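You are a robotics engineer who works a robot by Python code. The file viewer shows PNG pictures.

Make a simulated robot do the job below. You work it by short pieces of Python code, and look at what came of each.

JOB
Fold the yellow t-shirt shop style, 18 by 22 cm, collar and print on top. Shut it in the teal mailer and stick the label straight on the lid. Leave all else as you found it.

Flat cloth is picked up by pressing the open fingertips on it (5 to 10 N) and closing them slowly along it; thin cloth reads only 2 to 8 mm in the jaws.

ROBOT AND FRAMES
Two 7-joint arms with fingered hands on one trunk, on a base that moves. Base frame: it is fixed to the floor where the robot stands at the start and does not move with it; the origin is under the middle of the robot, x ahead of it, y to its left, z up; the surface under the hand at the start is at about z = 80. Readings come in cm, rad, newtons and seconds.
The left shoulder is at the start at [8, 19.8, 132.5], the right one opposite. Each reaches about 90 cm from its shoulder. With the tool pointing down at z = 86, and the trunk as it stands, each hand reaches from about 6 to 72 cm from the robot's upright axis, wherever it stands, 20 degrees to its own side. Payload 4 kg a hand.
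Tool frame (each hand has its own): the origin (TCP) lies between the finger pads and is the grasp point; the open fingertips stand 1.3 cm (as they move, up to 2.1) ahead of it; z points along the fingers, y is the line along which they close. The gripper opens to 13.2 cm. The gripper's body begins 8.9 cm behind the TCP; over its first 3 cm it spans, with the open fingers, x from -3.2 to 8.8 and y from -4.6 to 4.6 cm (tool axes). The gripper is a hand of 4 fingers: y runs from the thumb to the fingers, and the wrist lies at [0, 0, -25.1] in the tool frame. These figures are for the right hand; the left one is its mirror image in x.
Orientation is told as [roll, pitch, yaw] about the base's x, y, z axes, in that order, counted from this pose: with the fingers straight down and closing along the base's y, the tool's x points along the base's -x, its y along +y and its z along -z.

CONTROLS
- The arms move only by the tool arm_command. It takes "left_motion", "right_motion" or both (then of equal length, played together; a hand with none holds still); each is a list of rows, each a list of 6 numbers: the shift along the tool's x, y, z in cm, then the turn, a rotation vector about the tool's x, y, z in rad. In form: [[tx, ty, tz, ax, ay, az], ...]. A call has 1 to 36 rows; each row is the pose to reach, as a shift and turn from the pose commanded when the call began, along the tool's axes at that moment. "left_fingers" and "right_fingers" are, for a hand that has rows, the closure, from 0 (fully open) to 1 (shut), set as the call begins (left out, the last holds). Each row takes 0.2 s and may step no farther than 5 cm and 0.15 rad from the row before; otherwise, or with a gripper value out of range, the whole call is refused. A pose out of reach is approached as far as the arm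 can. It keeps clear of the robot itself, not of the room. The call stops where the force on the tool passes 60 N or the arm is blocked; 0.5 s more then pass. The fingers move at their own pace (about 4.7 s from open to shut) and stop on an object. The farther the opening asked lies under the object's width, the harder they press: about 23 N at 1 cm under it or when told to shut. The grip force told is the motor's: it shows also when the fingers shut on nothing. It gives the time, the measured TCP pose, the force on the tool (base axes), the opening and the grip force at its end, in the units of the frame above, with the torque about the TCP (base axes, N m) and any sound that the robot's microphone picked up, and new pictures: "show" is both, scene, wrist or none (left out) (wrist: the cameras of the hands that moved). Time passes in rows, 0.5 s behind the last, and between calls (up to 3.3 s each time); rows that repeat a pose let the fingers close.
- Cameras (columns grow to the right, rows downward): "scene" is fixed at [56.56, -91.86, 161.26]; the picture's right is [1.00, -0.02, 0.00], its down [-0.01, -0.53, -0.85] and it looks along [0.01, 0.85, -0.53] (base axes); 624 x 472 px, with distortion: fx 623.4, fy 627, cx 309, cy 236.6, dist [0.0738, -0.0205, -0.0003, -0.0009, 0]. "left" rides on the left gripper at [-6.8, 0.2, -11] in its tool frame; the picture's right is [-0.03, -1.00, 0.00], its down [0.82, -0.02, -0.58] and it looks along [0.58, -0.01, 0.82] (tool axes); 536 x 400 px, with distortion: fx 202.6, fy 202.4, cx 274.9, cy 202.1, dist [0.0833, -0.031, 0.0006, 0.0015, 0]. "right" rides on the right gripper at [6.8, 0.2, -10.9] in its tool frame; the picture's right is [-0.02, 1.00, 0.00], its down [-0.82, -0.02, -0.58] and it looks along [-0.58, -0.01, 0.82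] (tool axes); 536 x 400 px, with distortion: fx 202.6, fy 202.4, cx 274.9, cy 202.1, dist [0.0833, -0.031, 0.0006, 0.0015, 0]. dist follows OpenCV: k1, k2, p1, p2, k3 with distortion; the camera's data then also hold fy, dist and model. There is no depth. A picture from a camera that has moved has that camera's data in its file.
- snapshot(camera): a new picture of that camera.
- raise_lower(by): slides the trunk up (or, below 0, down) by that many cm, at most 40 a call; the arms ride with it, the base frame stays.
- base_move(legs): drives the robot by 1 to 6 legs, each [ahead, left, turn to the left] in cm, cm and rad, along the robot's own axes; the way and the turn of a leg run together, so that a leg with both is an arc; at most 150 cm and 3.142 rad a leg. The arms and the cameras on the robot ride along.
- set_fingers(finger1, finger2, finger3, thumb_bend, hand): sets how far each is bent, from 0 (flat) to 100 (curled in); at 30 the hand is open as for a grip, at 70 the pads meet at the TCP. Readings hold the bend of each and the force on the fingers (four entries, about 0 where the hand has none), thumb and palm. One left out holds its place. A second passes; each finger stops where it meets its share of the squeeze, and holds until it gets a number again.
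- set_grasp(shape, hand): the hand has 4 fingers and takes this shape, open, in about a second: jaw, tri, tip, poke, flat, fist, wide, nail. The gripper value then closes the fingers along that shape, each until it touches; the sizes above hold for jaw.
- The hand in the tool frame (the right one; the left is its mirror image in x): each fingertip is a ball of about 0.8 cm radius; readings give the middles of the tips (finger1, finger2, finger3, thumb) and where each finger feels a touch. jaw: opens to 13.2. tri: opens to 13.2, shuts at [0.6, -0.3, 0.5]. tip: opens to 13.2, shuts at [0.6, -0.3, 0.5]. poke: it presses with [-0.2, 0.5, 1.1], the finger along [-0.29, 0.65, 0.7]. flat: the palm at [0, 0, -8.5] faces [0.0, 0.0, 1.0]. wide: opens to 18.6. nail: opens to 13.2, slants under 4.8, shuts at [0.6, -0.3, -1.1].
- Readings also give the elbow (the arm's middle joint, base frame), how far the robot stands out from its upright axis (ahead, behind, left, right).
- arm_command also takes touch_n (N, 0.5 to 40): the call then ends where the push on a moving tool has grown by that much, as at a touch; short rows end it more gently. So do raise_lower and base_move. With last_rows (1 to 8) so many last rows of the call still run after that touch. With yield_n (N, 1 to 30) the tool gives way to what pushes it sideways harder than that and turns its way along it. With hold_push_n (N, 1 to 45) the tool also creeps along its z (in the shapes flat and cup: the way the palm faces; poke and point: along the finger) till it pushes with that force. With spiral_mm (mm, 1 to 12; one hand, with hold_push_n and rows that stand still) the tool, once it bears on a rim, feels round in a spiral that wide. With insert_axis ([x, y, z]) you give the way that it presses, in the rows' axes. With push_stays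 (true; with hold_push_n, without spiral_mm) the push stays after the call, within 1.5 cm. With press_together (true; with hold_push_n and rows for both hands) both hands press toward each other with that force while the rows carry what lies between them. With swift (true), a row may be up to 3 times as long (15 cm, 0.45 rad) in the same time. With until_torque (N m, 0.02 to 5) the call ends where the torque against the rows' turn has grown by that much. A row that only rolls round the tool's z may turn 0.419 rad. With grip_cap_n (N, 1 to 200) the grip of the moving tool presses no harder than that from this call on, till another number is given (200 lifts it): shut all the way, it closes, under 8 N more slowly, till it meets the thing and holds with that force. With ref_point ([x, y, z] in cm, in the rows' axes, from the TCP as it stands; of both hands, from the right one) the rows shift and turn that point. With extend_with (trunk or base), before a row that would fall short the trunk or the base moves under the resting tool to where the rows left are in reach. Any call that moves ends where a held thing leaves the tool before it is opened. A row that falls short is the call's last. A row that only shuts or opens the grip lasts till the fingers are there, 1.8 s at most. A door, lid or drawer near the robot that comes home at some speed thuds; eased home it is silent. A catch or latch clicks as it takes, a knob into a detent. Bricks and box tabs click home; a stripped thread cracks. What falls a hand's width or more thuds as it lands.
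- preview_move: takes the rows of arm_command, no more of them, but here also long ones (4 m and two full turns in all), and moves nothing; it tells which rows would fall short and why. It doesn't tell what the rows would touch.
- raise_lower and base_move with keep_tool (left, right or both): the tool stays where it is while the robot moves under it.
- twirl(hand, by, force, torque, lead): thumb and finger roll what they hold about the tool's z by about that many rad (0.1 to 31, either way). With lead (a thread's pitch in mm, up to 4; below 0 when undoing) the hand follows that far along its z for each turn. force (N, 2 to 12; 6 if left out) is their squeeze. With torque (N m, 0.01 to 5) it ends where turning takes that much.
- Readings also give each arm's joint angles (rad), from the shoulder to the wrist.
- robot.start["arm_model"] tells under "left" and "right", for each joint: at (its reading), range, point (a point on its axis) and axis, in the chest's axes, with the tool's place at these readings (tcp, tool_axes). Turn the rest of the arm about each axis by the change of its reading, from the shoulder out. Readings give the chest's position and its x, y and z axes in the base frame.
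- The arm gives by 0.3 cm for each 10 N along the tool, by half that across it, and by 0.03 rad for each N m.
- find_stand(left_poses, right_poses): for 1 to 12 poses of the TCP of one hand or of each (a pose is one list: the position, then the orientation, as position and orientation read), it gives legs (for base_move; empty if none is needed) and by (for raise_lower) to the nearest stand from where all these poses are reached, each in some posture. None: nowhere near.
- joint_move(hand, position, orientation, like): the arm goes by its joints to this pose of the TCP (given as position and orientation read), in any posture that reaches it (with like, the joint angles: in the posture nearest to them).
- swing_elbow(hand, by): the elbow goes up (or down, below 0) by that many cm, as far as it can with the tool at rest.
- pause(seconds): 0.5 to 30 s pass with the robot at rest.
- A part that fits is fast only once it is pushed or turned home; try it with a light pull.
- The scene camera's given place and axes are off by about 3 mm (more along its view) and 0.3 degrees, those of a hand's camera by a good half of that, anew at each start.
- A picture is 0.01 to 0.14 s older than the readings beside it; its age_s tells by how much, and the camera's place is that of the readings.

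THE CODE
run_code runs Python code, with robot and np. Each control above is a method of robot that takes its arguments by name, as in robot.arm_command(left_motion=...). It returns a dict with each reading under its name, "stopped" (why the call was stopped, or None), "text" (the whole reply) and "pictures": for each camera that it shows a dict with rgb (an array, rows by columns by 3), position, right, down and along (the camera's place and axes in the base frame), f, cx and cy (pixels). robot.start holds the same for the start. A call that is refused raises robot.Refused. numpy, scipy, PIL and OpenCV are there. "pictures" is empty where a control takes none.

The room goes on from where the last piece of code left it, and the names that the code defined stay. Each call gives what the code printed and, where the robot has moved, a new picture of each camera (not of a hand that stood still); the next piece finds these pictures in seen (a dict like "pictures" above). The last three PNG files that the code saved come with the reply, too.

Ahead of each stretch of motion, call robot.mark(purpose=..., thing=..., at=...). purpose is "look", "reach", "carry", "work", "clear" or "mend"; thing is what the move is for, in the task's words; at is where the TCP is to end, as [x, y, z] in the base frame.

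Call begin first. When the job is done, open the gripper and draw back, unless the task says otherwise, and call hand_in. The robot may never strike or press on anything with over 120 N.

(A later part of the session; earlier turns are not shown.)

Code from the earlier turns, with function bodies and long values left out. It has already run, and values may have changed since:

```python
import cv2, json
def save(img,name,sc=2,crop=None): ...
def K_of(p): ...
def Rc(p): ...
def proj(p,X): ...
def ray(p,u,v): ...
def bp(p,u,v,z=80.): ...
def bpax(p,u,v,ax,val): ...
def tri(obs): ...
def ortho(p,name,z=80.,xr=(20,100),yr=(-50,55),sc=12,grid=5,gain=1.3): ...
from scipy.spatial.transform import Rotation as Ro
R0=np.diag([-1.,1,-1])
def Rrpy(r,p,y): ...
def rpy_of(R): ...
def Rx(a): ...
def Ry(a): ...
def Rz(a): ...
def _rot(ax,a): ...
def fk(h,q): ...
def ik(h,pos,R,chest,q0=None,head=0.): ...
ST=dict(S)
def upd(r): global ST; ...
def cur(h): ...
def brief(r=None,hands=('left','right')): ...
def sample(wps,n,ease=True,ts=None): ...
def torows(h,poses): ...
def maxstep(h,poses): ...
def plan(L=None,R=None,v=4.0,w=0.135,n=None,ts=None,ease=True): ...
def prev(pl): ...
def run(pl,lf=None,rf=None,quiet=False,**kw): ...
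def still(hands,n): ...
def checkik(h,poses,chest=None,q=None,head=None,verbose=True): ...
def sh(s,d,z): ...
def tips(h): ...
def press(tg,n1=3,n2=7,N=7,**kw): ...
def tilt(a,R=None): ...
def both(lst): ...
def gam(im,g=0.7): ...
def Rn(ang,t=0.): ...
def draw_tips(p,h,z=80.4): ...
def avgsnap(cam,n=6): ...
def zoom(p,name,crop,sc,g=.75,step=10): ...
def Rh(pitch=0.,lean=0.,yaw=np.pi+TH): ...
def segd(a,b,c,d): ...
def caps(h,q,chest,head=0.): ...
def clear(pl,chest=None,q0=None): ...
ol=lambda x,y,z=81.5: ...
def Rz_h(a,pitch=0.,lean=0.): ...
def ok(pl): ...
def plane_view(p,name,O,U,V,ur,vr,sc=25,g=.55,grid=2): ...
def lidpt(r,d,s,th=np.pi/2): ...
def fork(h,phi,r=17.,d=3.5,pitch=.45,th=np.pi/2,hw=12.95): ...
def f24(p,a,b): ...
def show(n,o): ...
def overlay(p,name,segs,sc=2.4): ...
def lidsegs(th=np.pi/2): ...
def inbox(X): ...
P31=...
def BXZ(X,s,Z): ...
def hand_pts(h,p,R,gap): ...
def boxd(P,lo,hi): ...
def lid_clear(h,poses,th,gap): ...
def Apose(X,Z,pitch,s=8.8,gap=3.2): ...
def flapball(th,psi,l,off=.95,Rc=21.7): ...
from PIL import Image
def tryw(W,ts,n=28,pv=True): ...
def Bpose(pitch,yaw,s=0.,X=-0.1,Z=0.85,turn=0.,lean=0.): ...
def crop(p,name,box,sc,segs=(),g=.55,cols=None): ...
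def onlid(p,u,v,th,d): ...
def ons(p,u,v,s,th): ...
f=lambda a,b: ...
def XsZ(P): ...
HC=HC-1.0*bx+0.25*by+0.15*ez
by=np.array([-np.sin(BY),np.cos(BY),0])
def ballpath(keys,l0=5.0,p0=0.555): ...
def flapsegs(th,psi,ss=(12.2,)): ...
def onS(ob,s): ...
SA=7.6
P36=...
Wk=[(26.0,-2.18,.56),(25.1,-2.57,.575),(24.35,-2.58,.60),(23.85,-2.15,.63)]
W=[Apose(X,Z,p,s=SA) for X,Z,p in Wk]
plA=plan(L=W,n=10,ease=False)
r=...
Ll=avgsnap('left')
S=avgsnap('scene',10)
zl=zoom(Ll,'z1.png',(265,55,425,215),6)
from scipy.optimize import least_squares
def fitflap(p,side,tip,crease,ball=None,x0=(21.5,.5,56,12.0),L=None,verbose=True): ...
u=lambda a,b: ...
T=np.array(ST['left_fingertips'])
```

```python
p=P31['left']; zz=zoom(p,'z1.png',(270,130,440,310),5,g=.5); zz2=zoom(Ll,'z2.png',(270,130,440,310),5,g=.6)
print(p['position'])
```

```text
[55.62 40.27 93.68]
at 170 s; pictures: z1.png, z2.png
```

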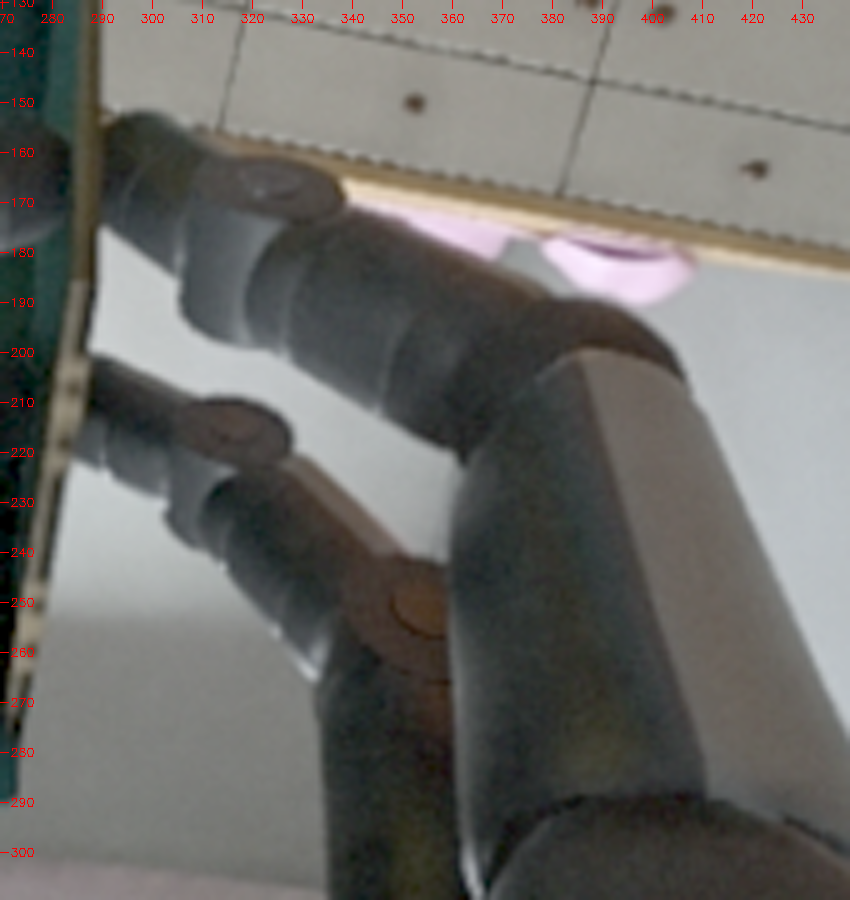

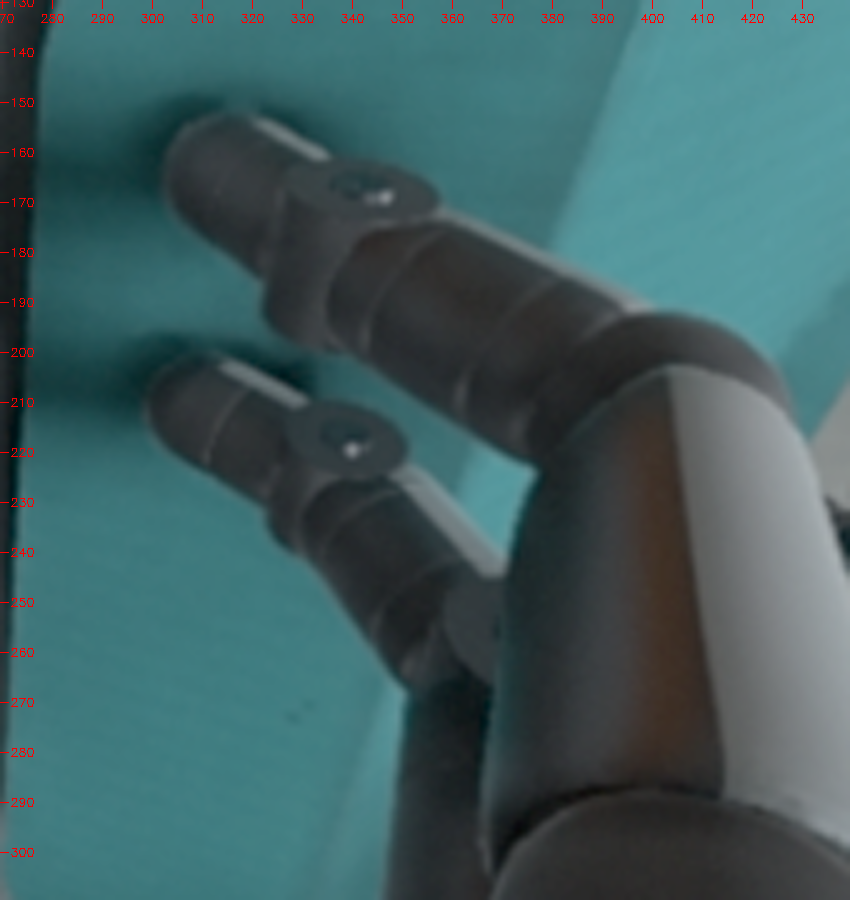

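```python
def setcur(h,pose):
    ST[h+'_position']=list(pose[0]); ST[h+'_orientation']=list(Ro.from_matrix(pose[1]@R0.T).as_euler('xyz'))
meas=cur('left'); setcur('left',W[-1]); print(meas[0],cur('left')[0],np.abs(cur('left')[1]-W[-1][1]).max())
X0h,Z0h=-0.2,0.1; RC=21.85
def tipXZ(th,psi,l=6.4,off=0.):
    X,Z=flapball(th,psi,l,off=off,Rc=RC); return X+X0h,Z+Z0h
keys=[(25.5,-3.3,.65),(26.35,-4.0,.68),(26.5,-4.7,.70),(26.5,-5.3,.70)]
for th,psi,p in [(5,58,.71),(10,68,.72),(15,79,.74),(19,89,.76),(21.3,97,.77)]:
    X,Z=tipXZ(th,psi); keys.append((X+.8-.03,Z-.7,p))
print(np.round(keys,2))
W1=[Apose(X,Z,p,s=SA,gap=0) for X,Z,p in keys]
plA=plan(L=W1,n=25,ts=[0,5,7.5,9.3,11.3,14.8,17.7,20.3,22.6,25],ease=False)
qs,es=checkik('left',plA['left']); print(qs[:,4].max())
print(np.round([XsZ(p+R@np.array([0,.8,.5]))[2] for p,R in plA['left']],2))
robot.mark(purpose='work',thing='tuck flap of the teal mailer',at=list(map(float,W1[-1][0])))
if ok(plA):
    r=run(plA,lf=1.0,grip_cap_n=9,touch_n=14,show='both'); P38=r['pictures']; brief(r,('right',))
    print([XsZ(t) for t in tips('right')],[XsZ(t) for t in tips('left')],r['left_touch'])
    crop(P38['left'],'o_left.png',(200,30,536,330),3.5,flapsegs(21.3,97)); crop(P38['scene'],'o_scene.png',(260,160,450,300),6,flapsegs(21.3,97,(-12.2,)))
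```

```text
[56.77 37.18 84.53] [57.05 37.12 84.59] 2.220446049250313e-16
[[25.5  -3.3   0.65]
 [26.35 -4.    0.68]
 [26.5  -4.7   0.7 ]
 [26.5  -5.3   0.7 ]
 [26.19 -3.81  0.71]
 [25.48 -2.23  0.72]
 [24.48 -0.7   0.74]
 [23.42  0.5   0.76]
 [22.51  1.14  0.77]]
left err [0. 0. 0. 0. 0. 0. 0. 0. 0. 0. 0. 0. 0. 0. 0. 0. 0. 0. 0. 0. 0. 0. 0. 0. 0.] qend [-0.36 -0.51  0.57  1.81  2.51  1.35 -0.03]
2.5304639928768777
[-4.05 -4.08 -4.12 -4.19 -4.27 -4.48 -4.83 -5.2  -5.62 -6.   -6.31 -6.23 -5.82 -5.27 -4.75 -4.24 -3.68 -3.12 -2.53 -1.94 -1.38 -0.85 -0.47 -0.17  0.02]
25 rows: every row is in reach
left fingertips at the last pose, as now bent (base frame): [[58.6, 38.9, 86.5], [58.4, 35.3, 86.5], [61.8, 35.2, 89.9], [61.9, 38.8, 89.8]]
t 175.8 stopped None base [9.46, 27.2, -0.001] chest [9.48, 27.13, 132.29]
  left [59.59, 37.09, 88.47] [-0.765, 0.002, 1.545] F [-5.2, 0.4, -0.6] gap 0.0 grip 9.1 ff [0.0, 0.0, 0.1, 0.1, 0.0, 0.0]
t 175.8 stopped None base [9.46, 27.2, -0.001] chest [9.48, 27.13, 132.29]
  right [85.72, 28.72, 88.78] [-0.007, -0.482, -0.035] F [3.7, -0.9, -0.2] gap 13.16 grip 0.0 ff [3.3, 0.1, 0.0, 0.0, 0.6, 0.1]
Traceback (most recent call last):
  File "code82", line 19, in <module>
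    print([XsZ(t) for t in tips('right')],[XsZ(t) for t in tips('left')],r['left_touch'])
                                                                         ~^^^^^^^^^^^^^^
KeyError: 'left_touch'
at 176 s; pictures: scene, left
```

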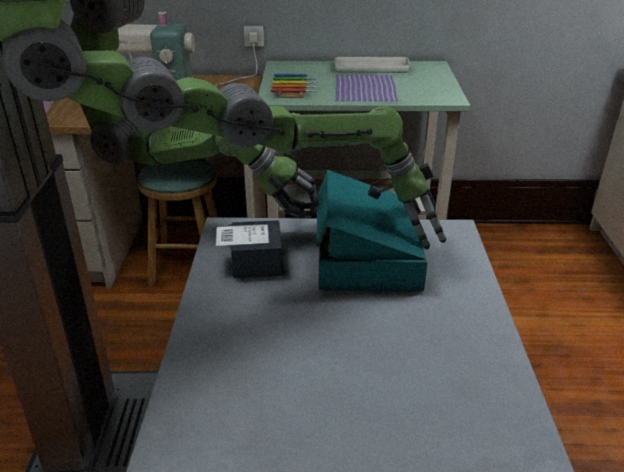

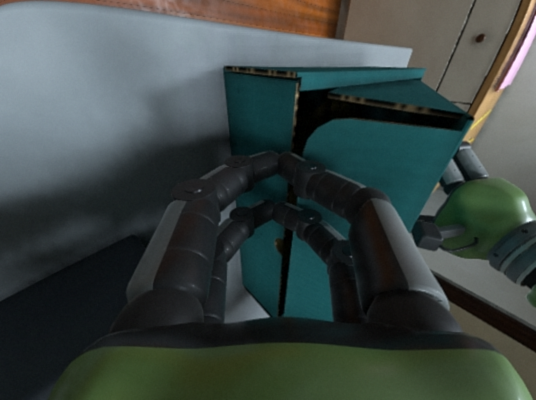

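```python
print([XsZ(t) for t in tips('right')],[XsZ(t) for t in tips('left')]); print(r['text'])
Ll=avgsnap('left'); S=avgsnap('scene',10)
crop(Ll,'o_left.png',(200,30,536,330),3.5,flapsegs(21.3,97)); crop(S,'o_scene.png',(260,160,450,300),6,flapsegs(21.3,97,(-12.2,)))
zl=zoom(Ll,'z1.png',(210,55,490,335),4,g=.6,step=20)
```

```text
[array([-1.54,  7.36, -0.31]), array([-4.77,  7.38,  1.31]), array([-4.59, -7.4 ,  1.35]), array([-1.3 , -7.38, -0.24])] [array([23.53,  9.41, -0.08]), array([23.63,  5.82, -0.15]), array([23.16,  5.77,  0.74]), array([22.78,  9.44,  0.71])]
time: 175.8
left_position: [59.59, 37.09, 88.47]
left_orientation: [-0.765, 0.002, 1.545]
left_force: [-5.2, 0.4, -0.6]
left_wrist_torque: [-0.16, -0.3, -0.04]
left_finger_gap: 0.0
left_gripper_force: 9.1
left_shape: jaw
left_bend: [71.0, 70.0, 72.0, 70.0]
left_finger forces: [0.0, 0.0, 0.1, 0.1, 0.0, 0.0]
left_fingertips: [[-1.77, 0.54, 0.59], [1.82, 0.67, 0.57], [1.87, -0.28, 0.25], [-1.79, -0.55, 0.53]]
left_joint angles: [-0.356, -0.517, 0.571, 1.817, 2.512, 1.349, -0.031]
left_elbow: [13.6, 48.1, 101.1]
right_position: [85.72, 28.72, 88.78]
right_orientation: [-0.007, -0.482, -0.035]
right_force: [3.7, -0.9, -0.2]
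right_wrist_torque: [0.1, -0.05, -0.23]
right_finger_gap: 13.16
right_gripper_force: 0.0
right_shape: jaw
right_bend: [30.0, 30.0, 30.0, 30.0]
right_finger forces: [3.3, 0.1, 0.0, 0.0, 0.6, 0.1]
right_fingertips: [[1.79, 7.35, 0.52], [-1.82, 7.39, 0.58], [-1.77, -7.39, 0.62], [1.88, -7.4, 0.5]]
right_touch: [[2.51, 7.29, 0.26], -, -, [2.59, -7.29, 0.21]]
right_joint angles: [-0.372, 1.087, -0.089, 0.454, 2.59, 1.192, 1.724]
right_elbow: [46.0, 18.5, 118.4]
left joints allow a turn about the tool's z of: [2.967, -2.967]
trunk travel left (down, up): [-73.3, 10.7]
robot x, y, heading: [9.46, 27.2, -0.001]
stands out: [80.0, 28.0, 30.0, 28.0]
chest position: [9.48, 27.13, 132.29]
chest axes: [[1.0, -0.0016, -0.0024], [0.0016, 1.0, -0.0006], [0.0024, 0.0006, 1.0]]
at 176 s; pictures: o_left.png, o_scene.png, z1.png
```

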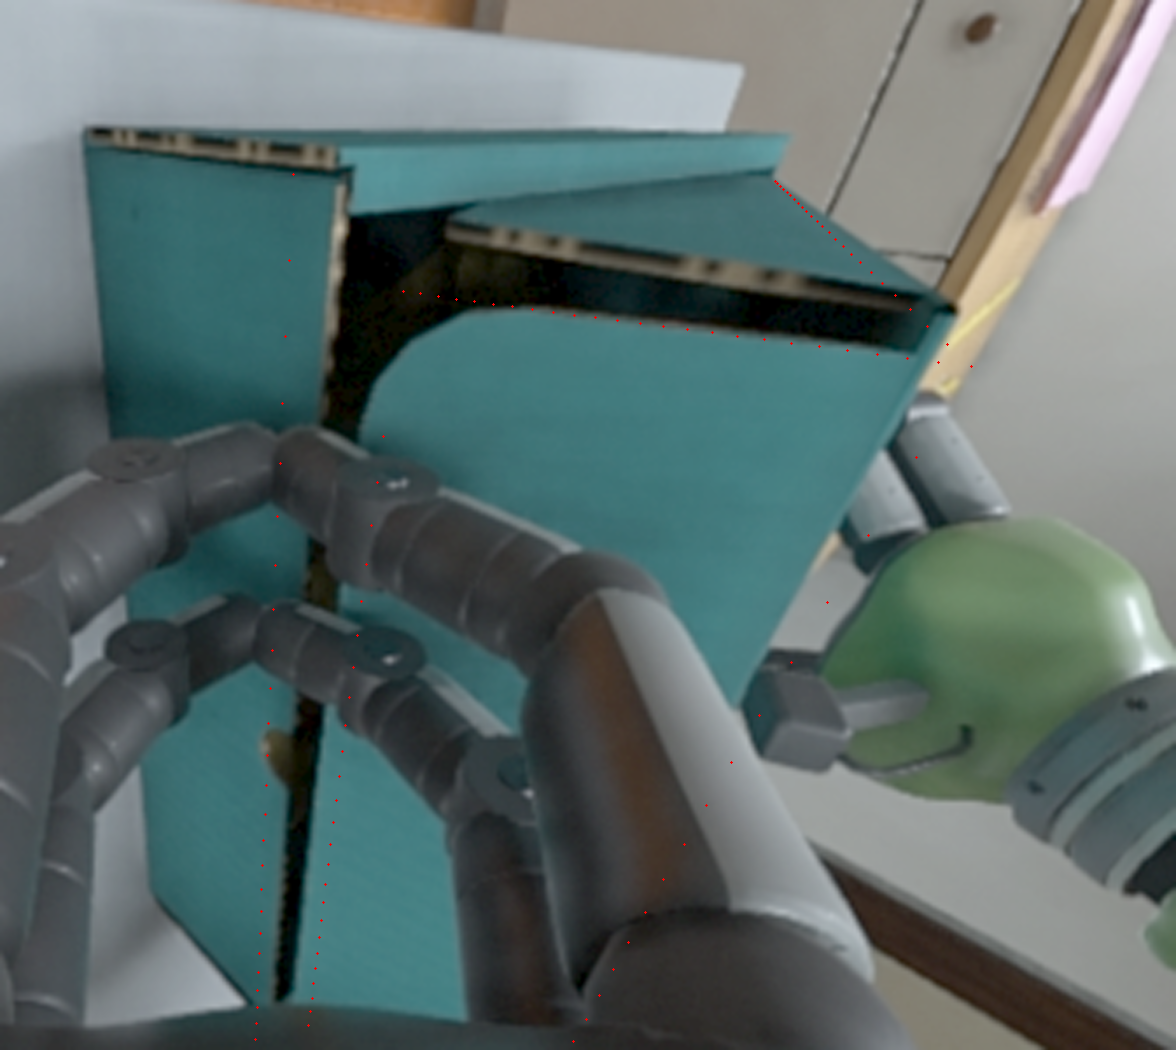

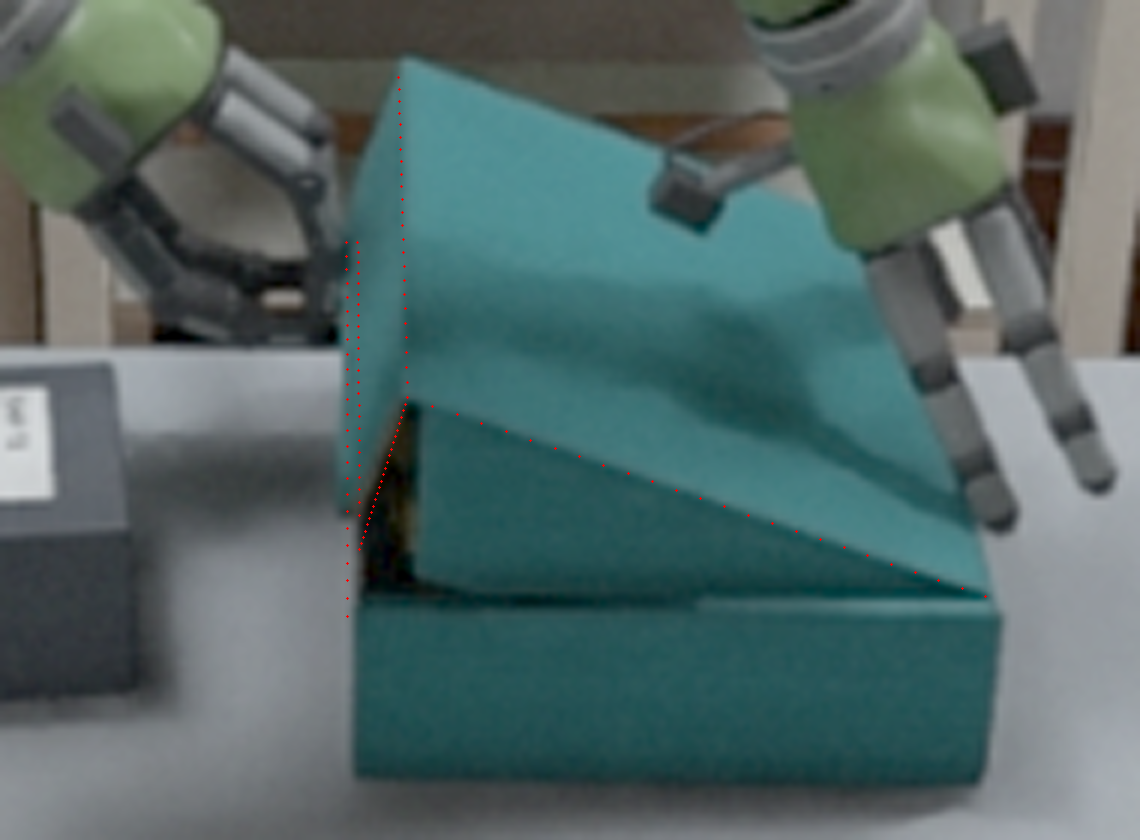

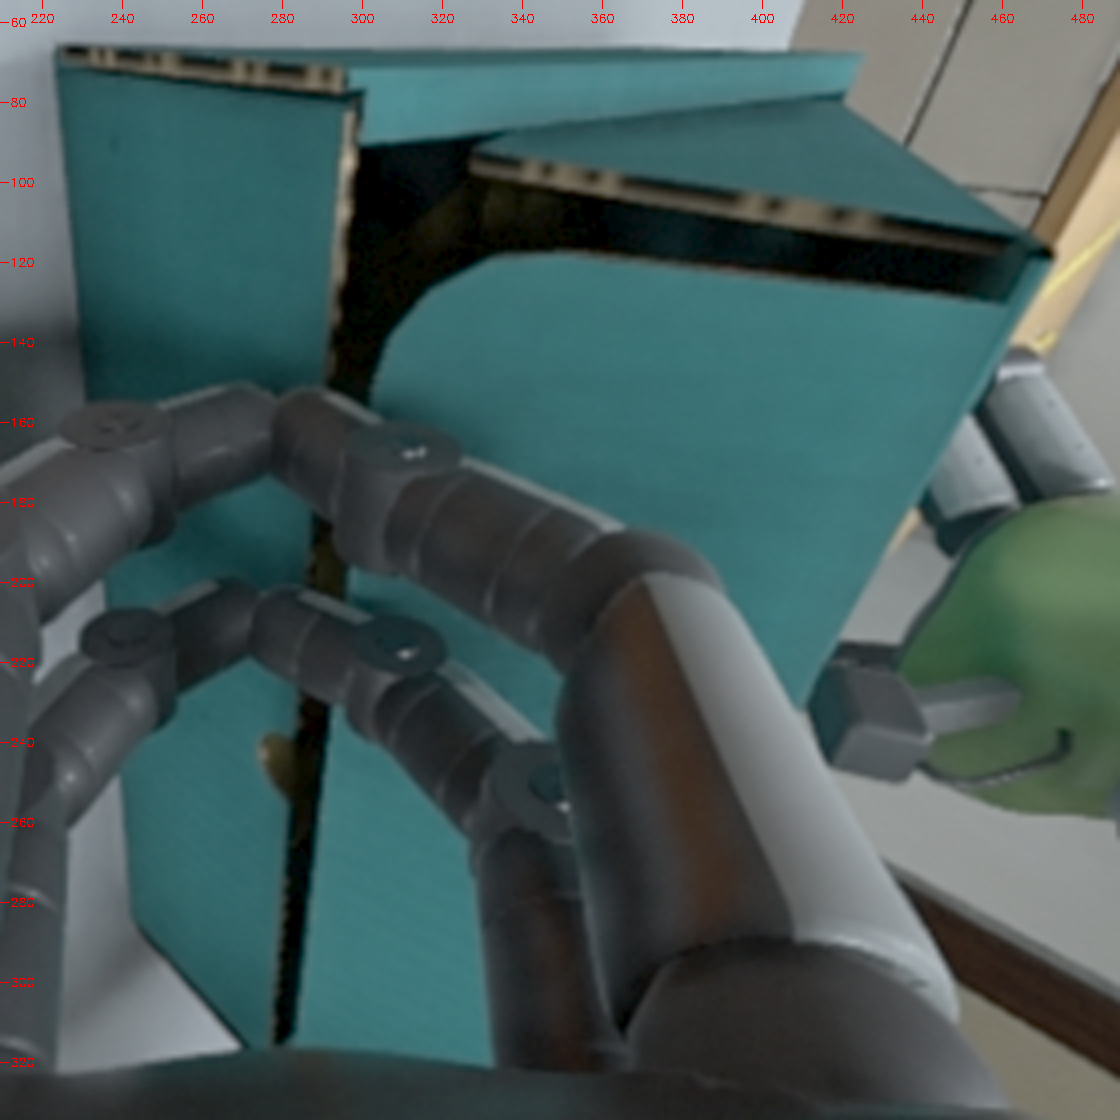

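```python
u=lambda a,b:zl(a,b)[1:]
fx=fitflap(Ll,[u(580,250),u(800,274),u(995,301)],[u(367,410),u(342,610),u(320,790),u(298,1020)],[u(1003,305),u(915,470),u(850,600)],x0=(20.2,8,72,12.2))
print('theta',np.degrees(np.arctan2(fx[1]-Z0h,fx[0]-X0h)),'R',np.hypot(fx[1]-Z0h,fx[0]-X0h))
for z in (87.5,87.65,87.8): print(z,'wall outer',[XsZ(bp(*zl(a,b),z)) for a,b in ((343,130),(327,370),(280,900))],'inner',XsZ(bp(*zl(358,130),z)))
print('bottom',[XsZ(bp(*zl(a,b),80)) for a,b in ((56,50),(85,390),(130,910))])
print('right cam pos',XsZ(P36['right']['position']))
```

```text
crease [20.47  7.48] a 74.3 s 12.28 L 6.35 tip [22.19  1.36] res [-0.01  0.02 -0.01  0.05  0.   -0.05 -0.04 -0.04 -0.01  0.06  0.    0.02]
theta 19.650286967485002 R 21.947410800545338
87.5 wall outer [array([21.27, 13.1 , -0.25]), array([21.21,  9.69, -0.25]), array([21.51, -4.73, -0.25])] inner [20.95 13.08 -0.25]
87.65 wall outer [array([21.44, 13.12, -0.1 ]), array([21.38,  9.77, -0.1 ]), array([21.68, -4.4 , -0.1 ])] inner [21.13 13.1  -0.1 ]
87.8 wall outer [array([21.62, 13.15,  0.05]), array([21.55,  9.86,  0.05]), array([21.85, -4.06,  0.05])] inner [21.31 13.13  0.05]
bottom [array([21.04, 13.62, -7.75]), array([21.24,  7.07, -7.75]), array([ 21.57, -13.44,  -7.75])]
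right cam pos [8.26 0.35 7.62]
at 176 s; pictures: none, as the robot has not moved
```

```python
keys=[(24.3,1.2,.76),(25.7,2.2,.74),(26.8,3.5,.72),(27.7,5.3,.70),(27.7,7.3,.68)]
W2=[Apose(X-.3,Z+.3,p,s=SA,gap=0) for X,Z,p in keys]   # shut tips sit 0.4 short of the model
plA=plan(L=W2,n=9,ease=False)
robot.mark(purpose='reach',thing='tuck flap of the teal mailer',at=list(map(float,W2[-1][0])))
if ok(plA):
    r=run(plA,show='both'); P39=r['pictures']; brief(r,('right',))
    print([XsZ(t) for t in tips('left')])
    crop(P39['left'],'o_left.png',(150,30,486,330),3.5,flapsegs(20,51)); crop(P39['scene'],'o_scene.png',(260,140,450,300),6,flapsegs(20,51,(-12.2,)))
```

```text
9 rows: every row is in reach
left fingertips at the last pose, as now bent (base frame): [[55.0, 38.9, 94.5], [54.8, 35.3, 94.4], [55.4, 35.3, 95.3], [55.7, 38.9, 95.2]]
t 178.7 stopped None base [9.46, 27.2, -0.001] chest [9.47, 27.14, 132.29]
  left [55.03, 37.13, 95.26] [-0.682, -0.005, 1.541] F [0.2, -0.4, -0.1] gap 0.0 grip 8.8 ff [0.1, 0.0, 0.1, 0.0, 0.0, 0.1]
t 178.7 stopped None base [9.46, 27.2, -0.001] chest [9.47, 27.14, 132.29]
  right [85.61, 28.79, 88.68] [-0.005, -0.476, -0.03] F [1.0, 0.3, 0.4] gap 13.12 grip 0.1 ff [1.0, 0.0, 0.0, 0.0, 0.3, 0.0]
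[array([28.15,  9.33,  6.72]), array([28.27,  5.74,  6.64]), array([27.59,  5.72,  7.5 ]), array([27.34,  9.35,  7.45])]
at 179 s; pictures: scene, left, o_left.png, o_scene.png
```

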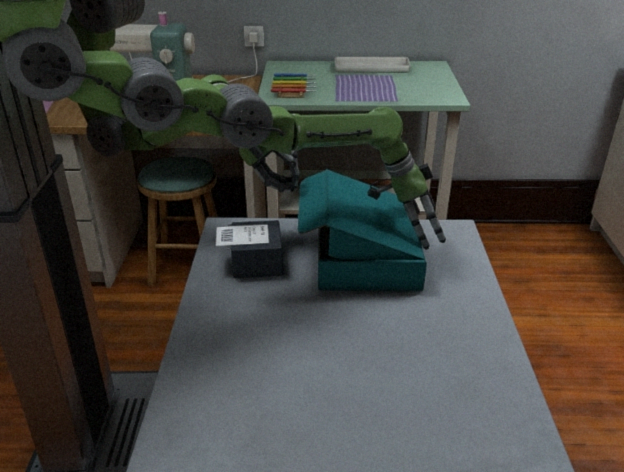

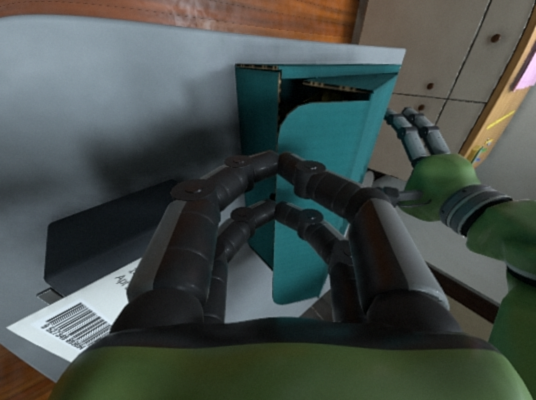

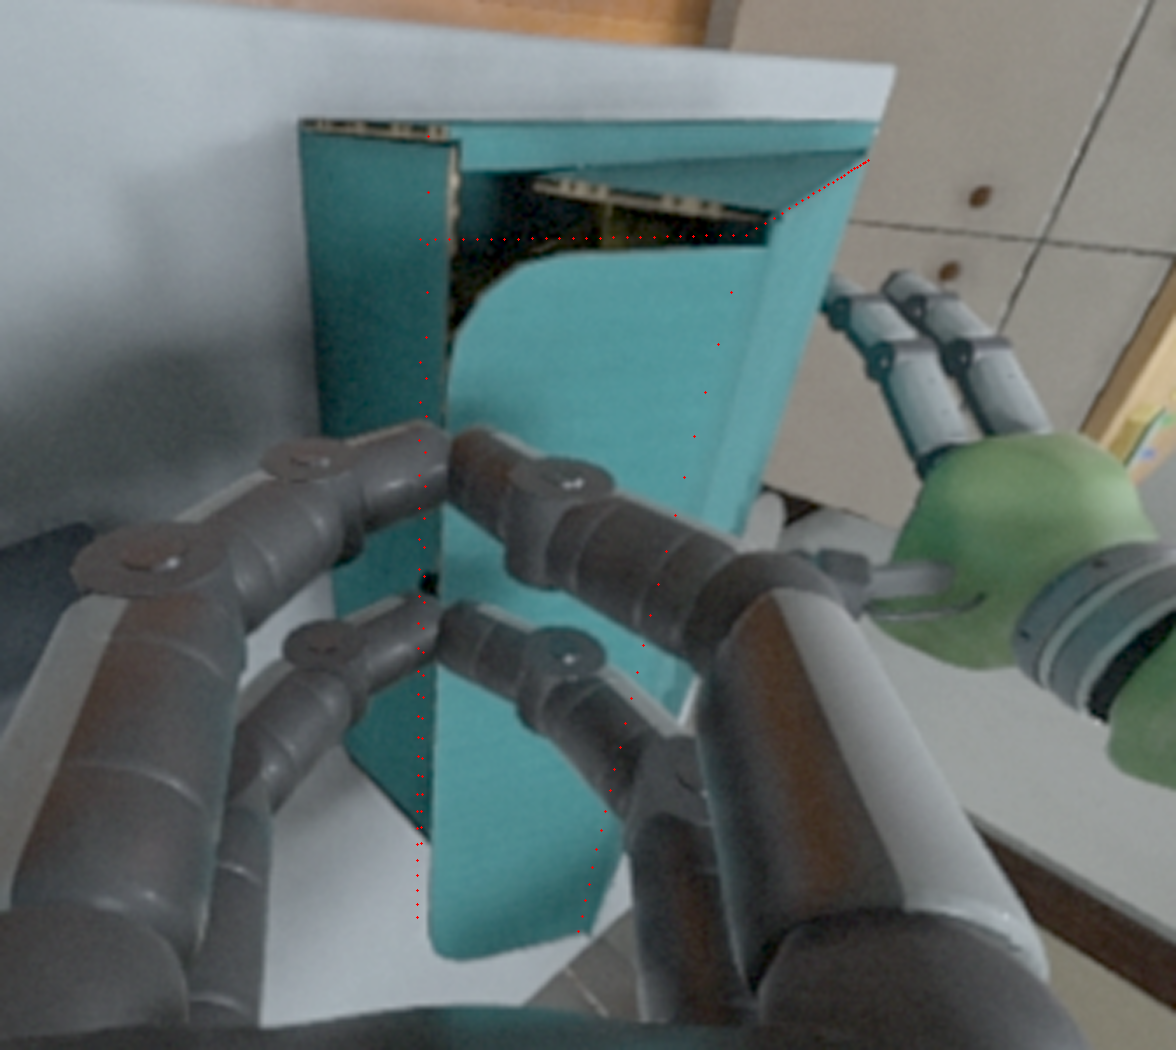

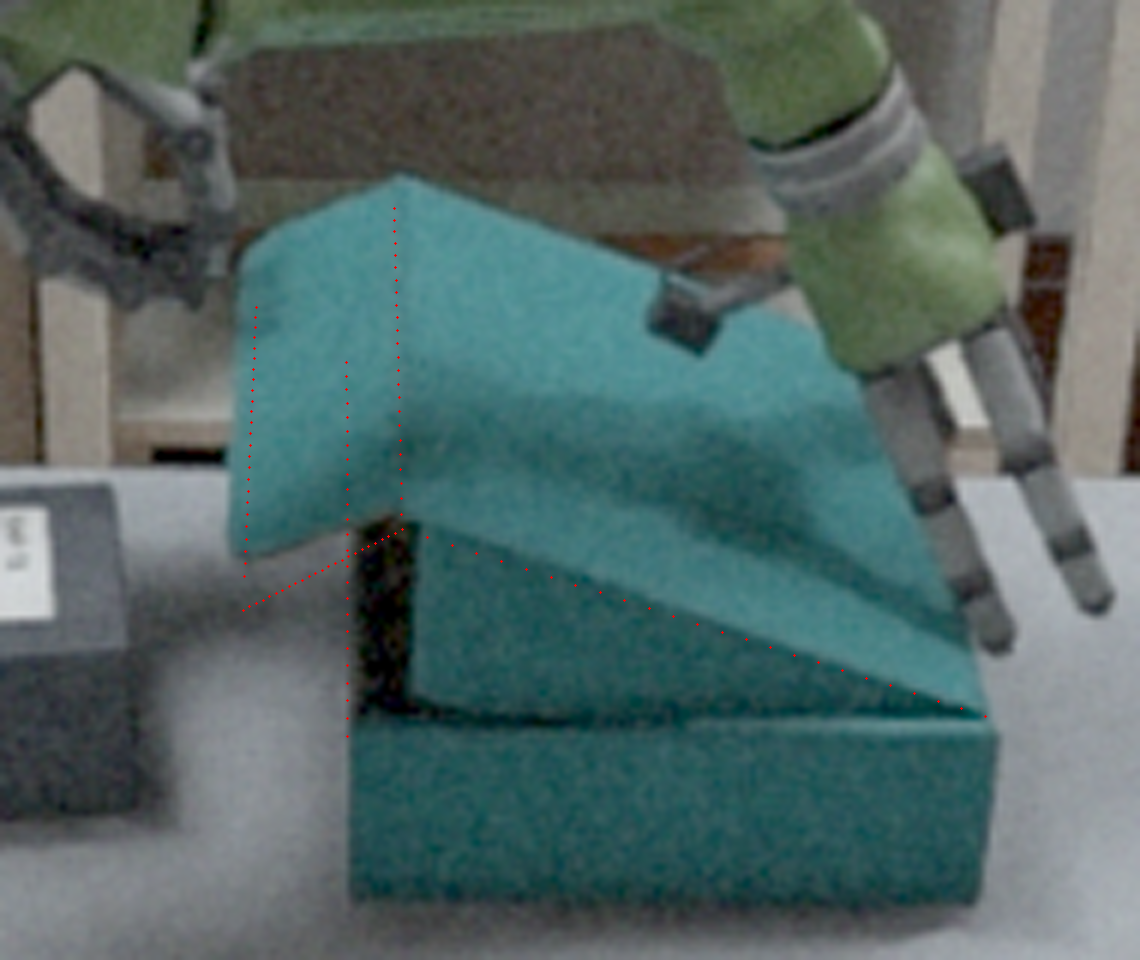

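```python
Ll=avgsnap('left'); zl=zoom(Ll,'z1.png',(225,55,415,315),4,g=.6,step=20)
Rr=avgsnap('right'); Image.fromarray(cv2.resize(gam(Rr['rgb'],.6)[0:260],None,fx=2,fy=2,interpolation=cv2.INTER_CUBIC)).save('z2.png')
```

```text
at 179 s; pictures: z1.png, z2.png
```

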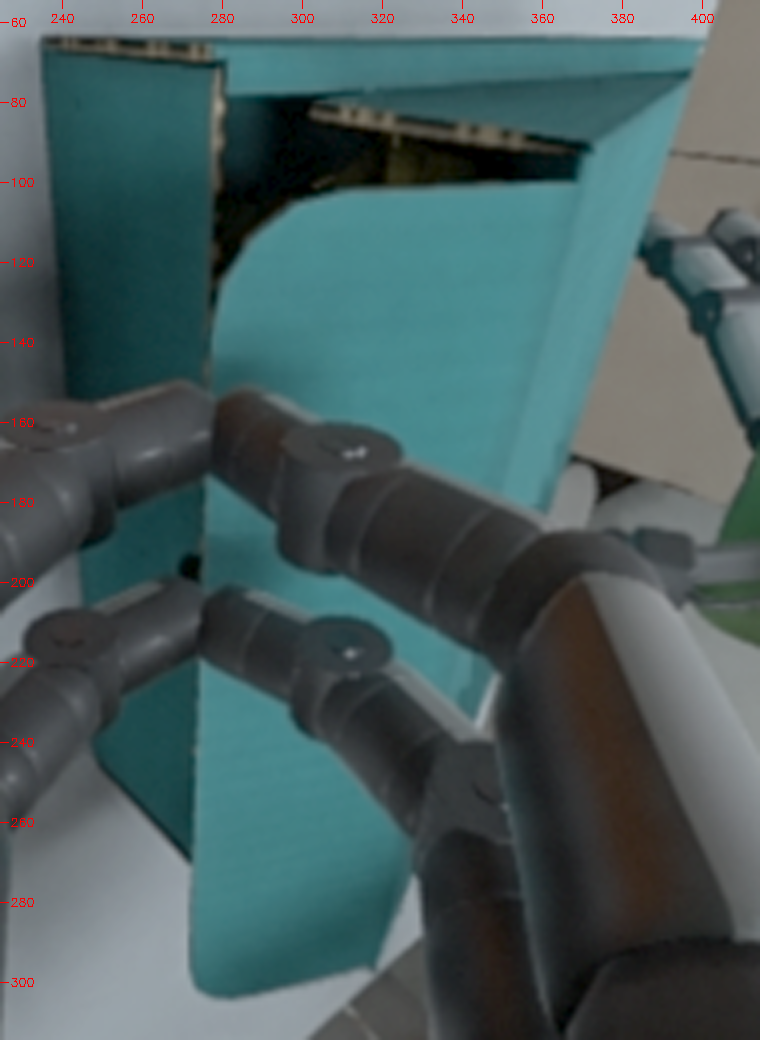

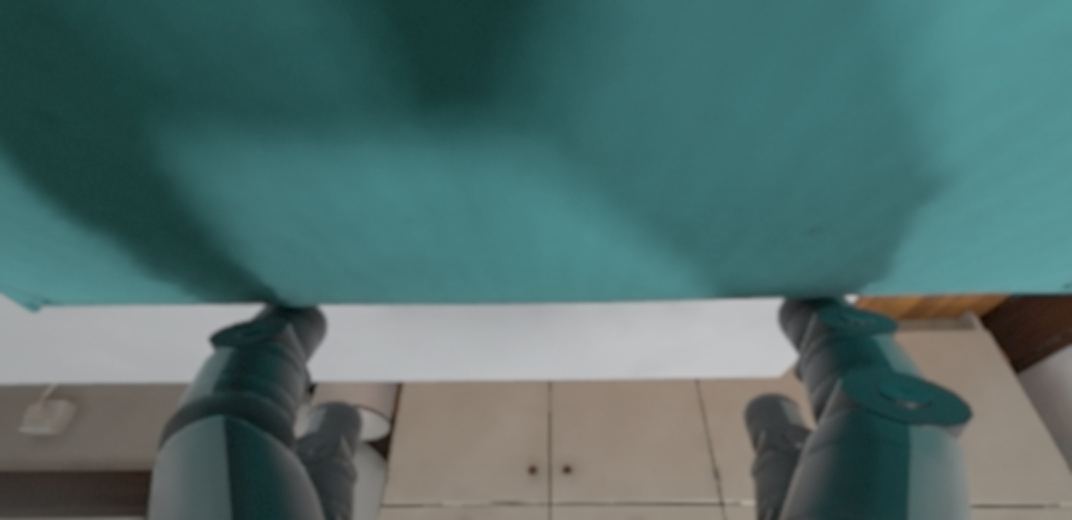

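```python
u=lambda a,b:zl(a,b)[1:]
fx=fitflap(Ll,[u(345,187),u(460,183),u(572,180)],[u(210,360),u(203,560),u(194,760),u(190,940)],[u(575,190),u(520,400),u(378,955)],x0=(20.2,8,22,12.2))
print('theta',np.degrees(np.arctan2(fx[1]-Z0h,fx[0]-X0h)),'R',np.hypot(fx[1]-Z0h,fx[0]-X0h))
print('far root',[XsZ(bp(*zl(376,967),HC[2]+z)) for z in (7.6,7.9,8.2)])
print('near root',[XsZ(bp(*zl(577,180),HC[2]+z)) for z in (7.6,7.9,8.2)])
for z in (87.5,87.65,87.8): print(z,'wall outer',[XsZ(bp(*zl(a,b),z)) for a,b in ((212,75),(208,290))],'inner',XsZ(bp(*zl(221,80),z)),'rear',XsZ(bp(*zl(691,72),z)))
print('bottom',[XsZ(bp(*zl(a,b),80)) for a,b in ((41,40),(63,380),(95,760))])
# front wall's top line from this and the last left picture
def plane(p,uv1,uv2):
    n=np.cross(ray(p,*uv1),ray(p,*uv2)); n/=np.linalg.norm(n); return n,n@p['position']
pA=P38['left']; n1,d1=plane(pA,(210+343/4-.5,55+130/4-.5),(210+327/4-.5,55+370/4-.5))
n2,d2=plane(Ll,u(212,75),u(208,290))
X=np.linalg.solve(np.array([n1,n2,by]),[d1,d2,by@BXZ(0,11,0)]); print('wall top by two views',XsZ(X))
```

```text
crease [20.25  7.82] a 28.2 s 12.06 L 6.35 tip [25.84  4.82] res [-0.    0.01 -0.    0.04  0.01 -0.05 -0.04 -0.01  0.02 -0.    0.    0.  ]
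theta 20.694801619103757 R 21.858081366496155
far root [array([ 19.8 , -12.91,   7.6 ]), array([ 20.35, -11.92,   7.9 ]), array([ 20.9 , -10.93,   8.2 ])]
near root [array([19.9 , 11.99,  7.6 ]), array([20.45, 12.08,  7.9 ]), array([21.  , 12.17,  8.2 ])]
87.5 wall outer [array([21.67, 13.17, -0.25]), array([21.63,  8.77, -0.25])] inner [21.42 13.07 -0.25] rear [-0.12 12.54 -0.25]
87.65 wall outer [array([21.8 , 13.18, -0.1 ]), array([21.76,  8.83, -0.1 ])] inner [21.54 13.08 -0.1 ] rear [ 0.21 12.55 -0.1 ]
87.8 wall outer [array([21.92, 13.19,  0.05]), array([21.88,  8.88,  0.05])] inner [21.67 13.1   0.05] rear [ 0.54 12.57  0.05]
bottom [array([21.45, 13.48, -7.75]), array([21.69,  4.19, -7.75]), array([ 21.62, -14.39,  -7.75])]
wall top by two views [22.77 11.    1.1 ]
at 179 s; pictures: none, as the robot has not moved
```

```python
def ballXZ(th,psi,p,l0=5.0,a0=28.2,p0=.66,sh=0.):
    l=l0-0.8*(np.radians(psi-th-a0)-(p-p0)); X,Z=tipXZ(th,psi,l,.78); return (X+sh,Z,p)
keys=[(25.45,7.75,.67),ballXZ(20.9,49,.66)]+[ballXZ(th,psi,p,sh=sh) for th,psi,p,sh in [(20.2,57,.67,0),(19.6,66,.69,-.05),(19.2,76,.71,-.08),(19,86,.73,-.1),(19,96,.755,-.13),(19,106.3,.78,-.15)]]
print(np.round(keys,2))
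W3=[Apose(X,Z,p,s=SA) for X,Z,p in keys]
plA=plan(L=W3,n=19,ts=[0,5,8,10,11.8,13.6,15.3,17,19],ease=False)
robot.mark(purpose='work',thing='tuck flap of the teal mailer',at=list(map(float,W3[-1][0])))
if ok(plA):
    r=run(plA,lf=0.755,touch_n=14,show='both'); P40=r['pictures']; brief(r,('right',))
    print([XsZ(t) for t in tips('left')],r.get('left_touch'))
    Ll=avgsnap('left'); zl=zoom(Ll,'z1.png',(210,50,490,330),4,g=.6,step=20); crop(avgsnap('scene'),'o_scene.png',(260,160,450,300),6,flapsegs(19,106,(-12.2,)))
```

```text
[[25.45  7.75  0.67]
 [24.99  6.23  0.66]
 [24.69  5.34  0.67]
 [24.19  4.51  0.69]
 [23.55  3.83  0.71]
 [22.84  3.36  0.73]
 [22.08  3.11  0.76]
 [21.29  2.98  0.78]]
19 rows: every row is in reach
left fingertips at the last pose, as now bent (base frame): [[59.8, 38.8, 88.6], [59.7, 35.2, 88.5], [60.2, 35.2, 89.5], [60.5, 38.8, 89.5]]
t 183.3 stopped None base [9.46, 27.2, -0.001] chest [9.42, 27.14, 132.29]
  left [59.52, 37.01, 89.4] [-0.775, 0.007, 1.546] F [-7.8, -0.6, 0.6] gap 3.26 grip 0.1 ff [0.0, 1.1, 5.3, 0.0, 0.0, 0.0]
t 183.3 stopped None base [9.46, 27.2, -0.001] chest [9.42, 27.14, 132.29]
  right [85.68, 28.75, 88.8] [-0.005, -0.482, -0.037] F [4.3, 0.8, -0.5] gap 13.16 grip 0.0 ff [4.0, 0.0, 0.1, 0.0, 0.6, 0.0]
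[array([24.91,  9.33, -0.3 ]), array([25.05,  5.7 , -0.45]), array([21.81,  5.8 ,  2.86]), array([21.56,  9.37,  2.94])] [None, [2.09, 2.42, 1.5], [2.26, -2.11, 1.18], None]
at 183 s; pictures: scene, left, z1.png, o_scene.png
```

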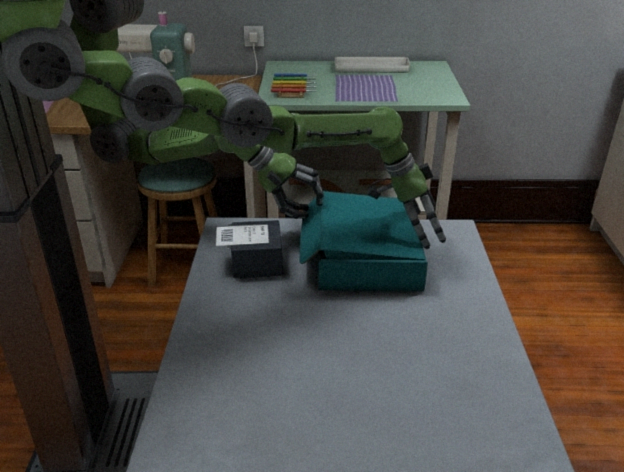

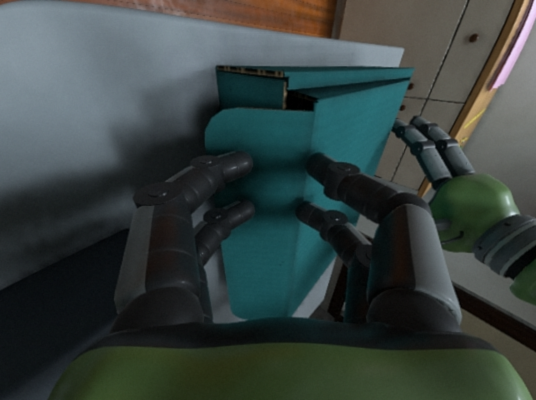

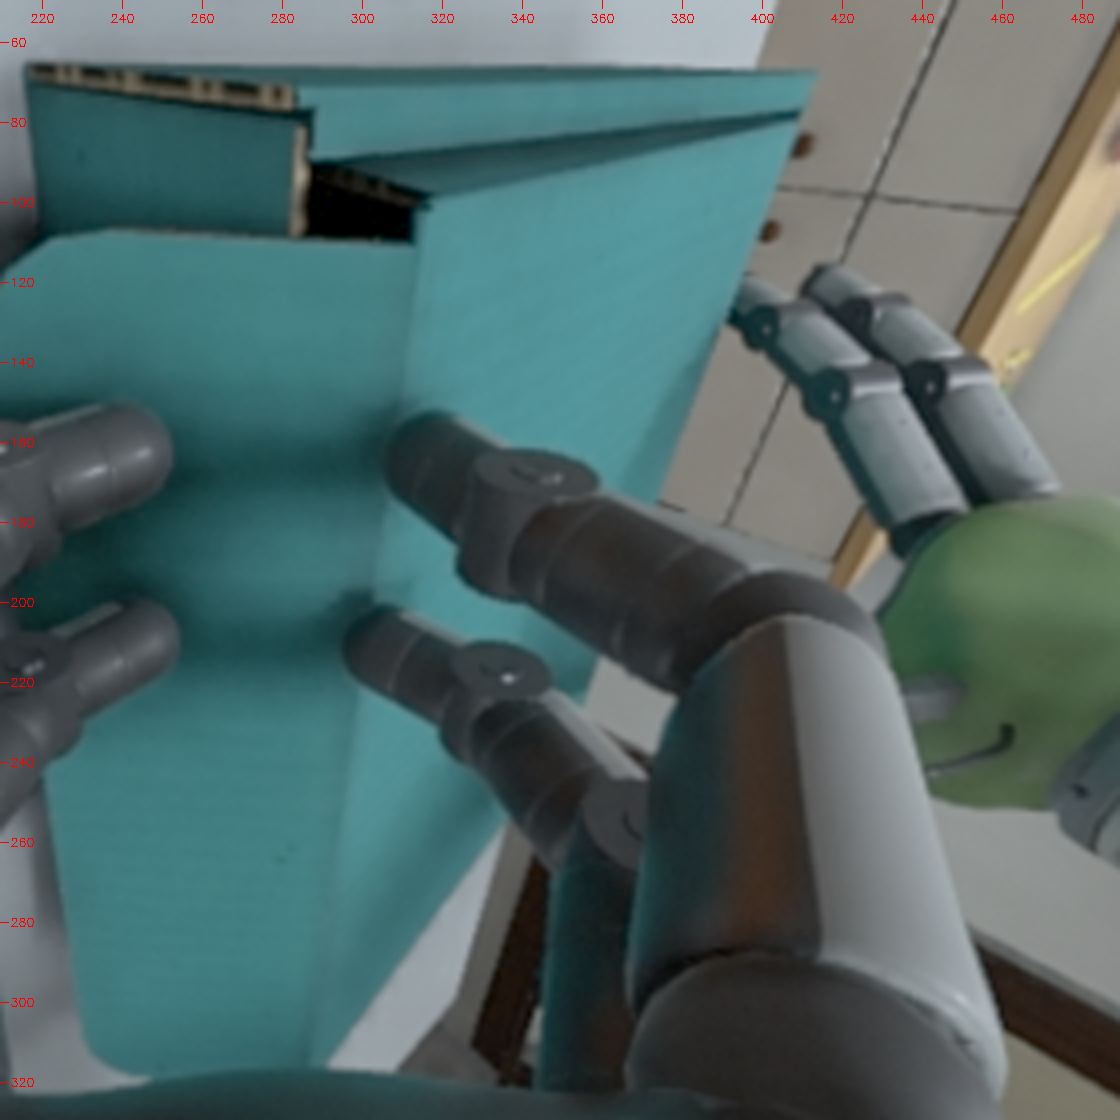

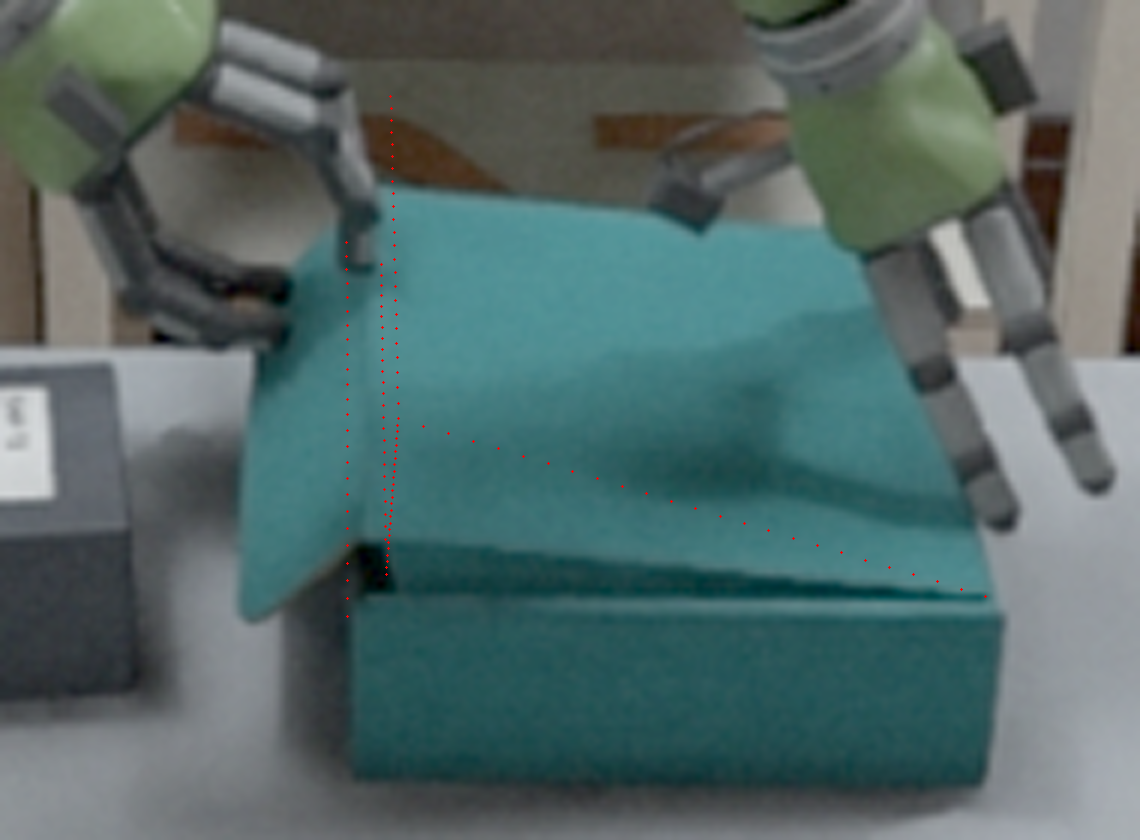

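```python
u=lambda a,b:zl(a,b)[1:]
fx=fitflap(Ll,[u(130,232),u(270,237),u(410,242)],[u(45,775),u(65,910),u(82,1020)],[u(414,250),u(398,420),u(350,760),u(312,1055)],ball=(24.98,-.42),x0=(21.4,2.4,44,12.2))
print('theta',np.degrees(np.arctan2(fx[1]-Z0h,fx[0]-X0h)),'R',np.hypot(fx[1]-Z0h,fx[0]-X0h))
for z in (87.5,87.65,87.8): print(z,'wall outer',[XsZ(bp(*zl(a,b),z)) for a,b in ((294,130),(291,228))],'inner',XsZ(bp(*zl(307,200),z)))
print('bottom',[XsZ(bp(*zl(a,b),80)) for a,b in ((24,66),(37,230))])
```

```text
crease [21.31  2.2 ] a 45.4 s 12.1 L 6.43 tip [25.83 -2.37] res [-0.    0.01 -0.    0.01 -0.02 -0.03 -0.05  0.06  0.02 -0.   -0.01  0.04  0.01]
theta 5.581345293426443 R 21.612484723179232
87.5 wall outer [array([21.29, 13.17, -0.25]), array([21.25, 11.9 , -0.25])] inner [20.92 12.25 -0.25]
87.65 wall outer [array([21.45, 13.19, -0.1 ]), array([21.41, 11.94, -0.1 ])] inner [21.08 12.28 -0.1 ]
87.8 wall outer [array([21.6 , 13.21,  0.05]), array([21.57, 11.98,  0.05])] inner [21.25 12.32  0.05]
bottom [array([21.06, 13.51, -7.75]), array([21.24, 10.67, -7.75])]
at 183 s; pictures: none, as the robot has not moved
```

```python
setcur('left',W3[-1]); X0h=-0.25
kw=dict(l0=5.5,a0=41.,p0=.66)
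keys=[(23.0,2.75,.74),(24.7,1.6,.70),ballXZ(8.6,49.6,.66,**kw)]+[ballXZ(th,psi,p,sh=sh,**kw) for th,psi,p,sh in [(8.2,55,.665,-.03),(7.8,61,.67,-.06),(7.5,67,.68,-.1),(7.4,74,.69,-.13)]]
print(np.round(keys,2))
W4=[Apose(X,Z,p,s=SA) for X,Z,p in keys]
plA=plan(L=W4,n=18,ts=[0,2,4,6.5,9.5,12.3,15,18],ease=False)
robot.mark(purpose='mend',thing='tuck flap of the teal mailer',at=list(map(float,W4[-1][0])))
if ok(plA):
    r=run(plA,show='both'); P41=r['pictures']; brief(r,('right',))
    print([XsZ(t) for t in tips('left')],r.get('left_touch'))
    Ll=avgsnap('left'); zl=zoom(Ll,'z1.png',(230,50,510,330),4,g=.6,step=20); crop(avgsnap('scene'),'o_scene.png',(260,160,450,300),6,flapsegs(7.4,74,(-12.2,)))
```

```text
[[23.    2.75  0.74]
 [24.7   1.6   0.7 ]
 [26.02  0.35  0.66]
 [25.63 -0.2   0.66]
 [25.16 -0.74  0.67]
 [24.65 -1.18  0.68]
 [24.06 -1.52  0.69]]
18 rows: every row is in reach
left fingertips at the last pose, as now bent (base frame): [[55.4, 38.9, 83.2], [55.3, 35.3, 83.2], [58.7, 35.3, 86.2], [59.1, 38.8, 86.3]]
t 187.5 stopped None base [9.46, 27.2, -0.001] chest [9.45, 27.11, 132.29]
  left [56.83, 37.13, 85.14] [-0.686, 0.005, 1.545] F [-2.1, 1.2, 1.5] gap 3.03 grip 0.0 ff [0.1, 0.1, 0.6, 0.0, 2.3, 0.0]
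t 187.5 stopped None base [9.46, 27.2, -0.001] chest [9.45, 27.11, 132.29]
  right [85.63, 28.74, 88.72] [-0.005, -0.478, -0.031] F [0.7, -0.3, 1.1] gap 13.19 grip 0.2 ff [2.2, 0.1, 0.0, 0.1, 0.2, 0.1]
[array([27.77,  9.38, -4.43]), array([27.84,  5.79, -4.52]), array([24.03,  5.81, -1.41]), array([24.18,  9.57, -1.65])] [None, None, [2.29, -2.47, 1.51], [-1.41, -2.61, 1.61]]
at 188 s; pictures: scene, left, z1.png, o_scene.png
```

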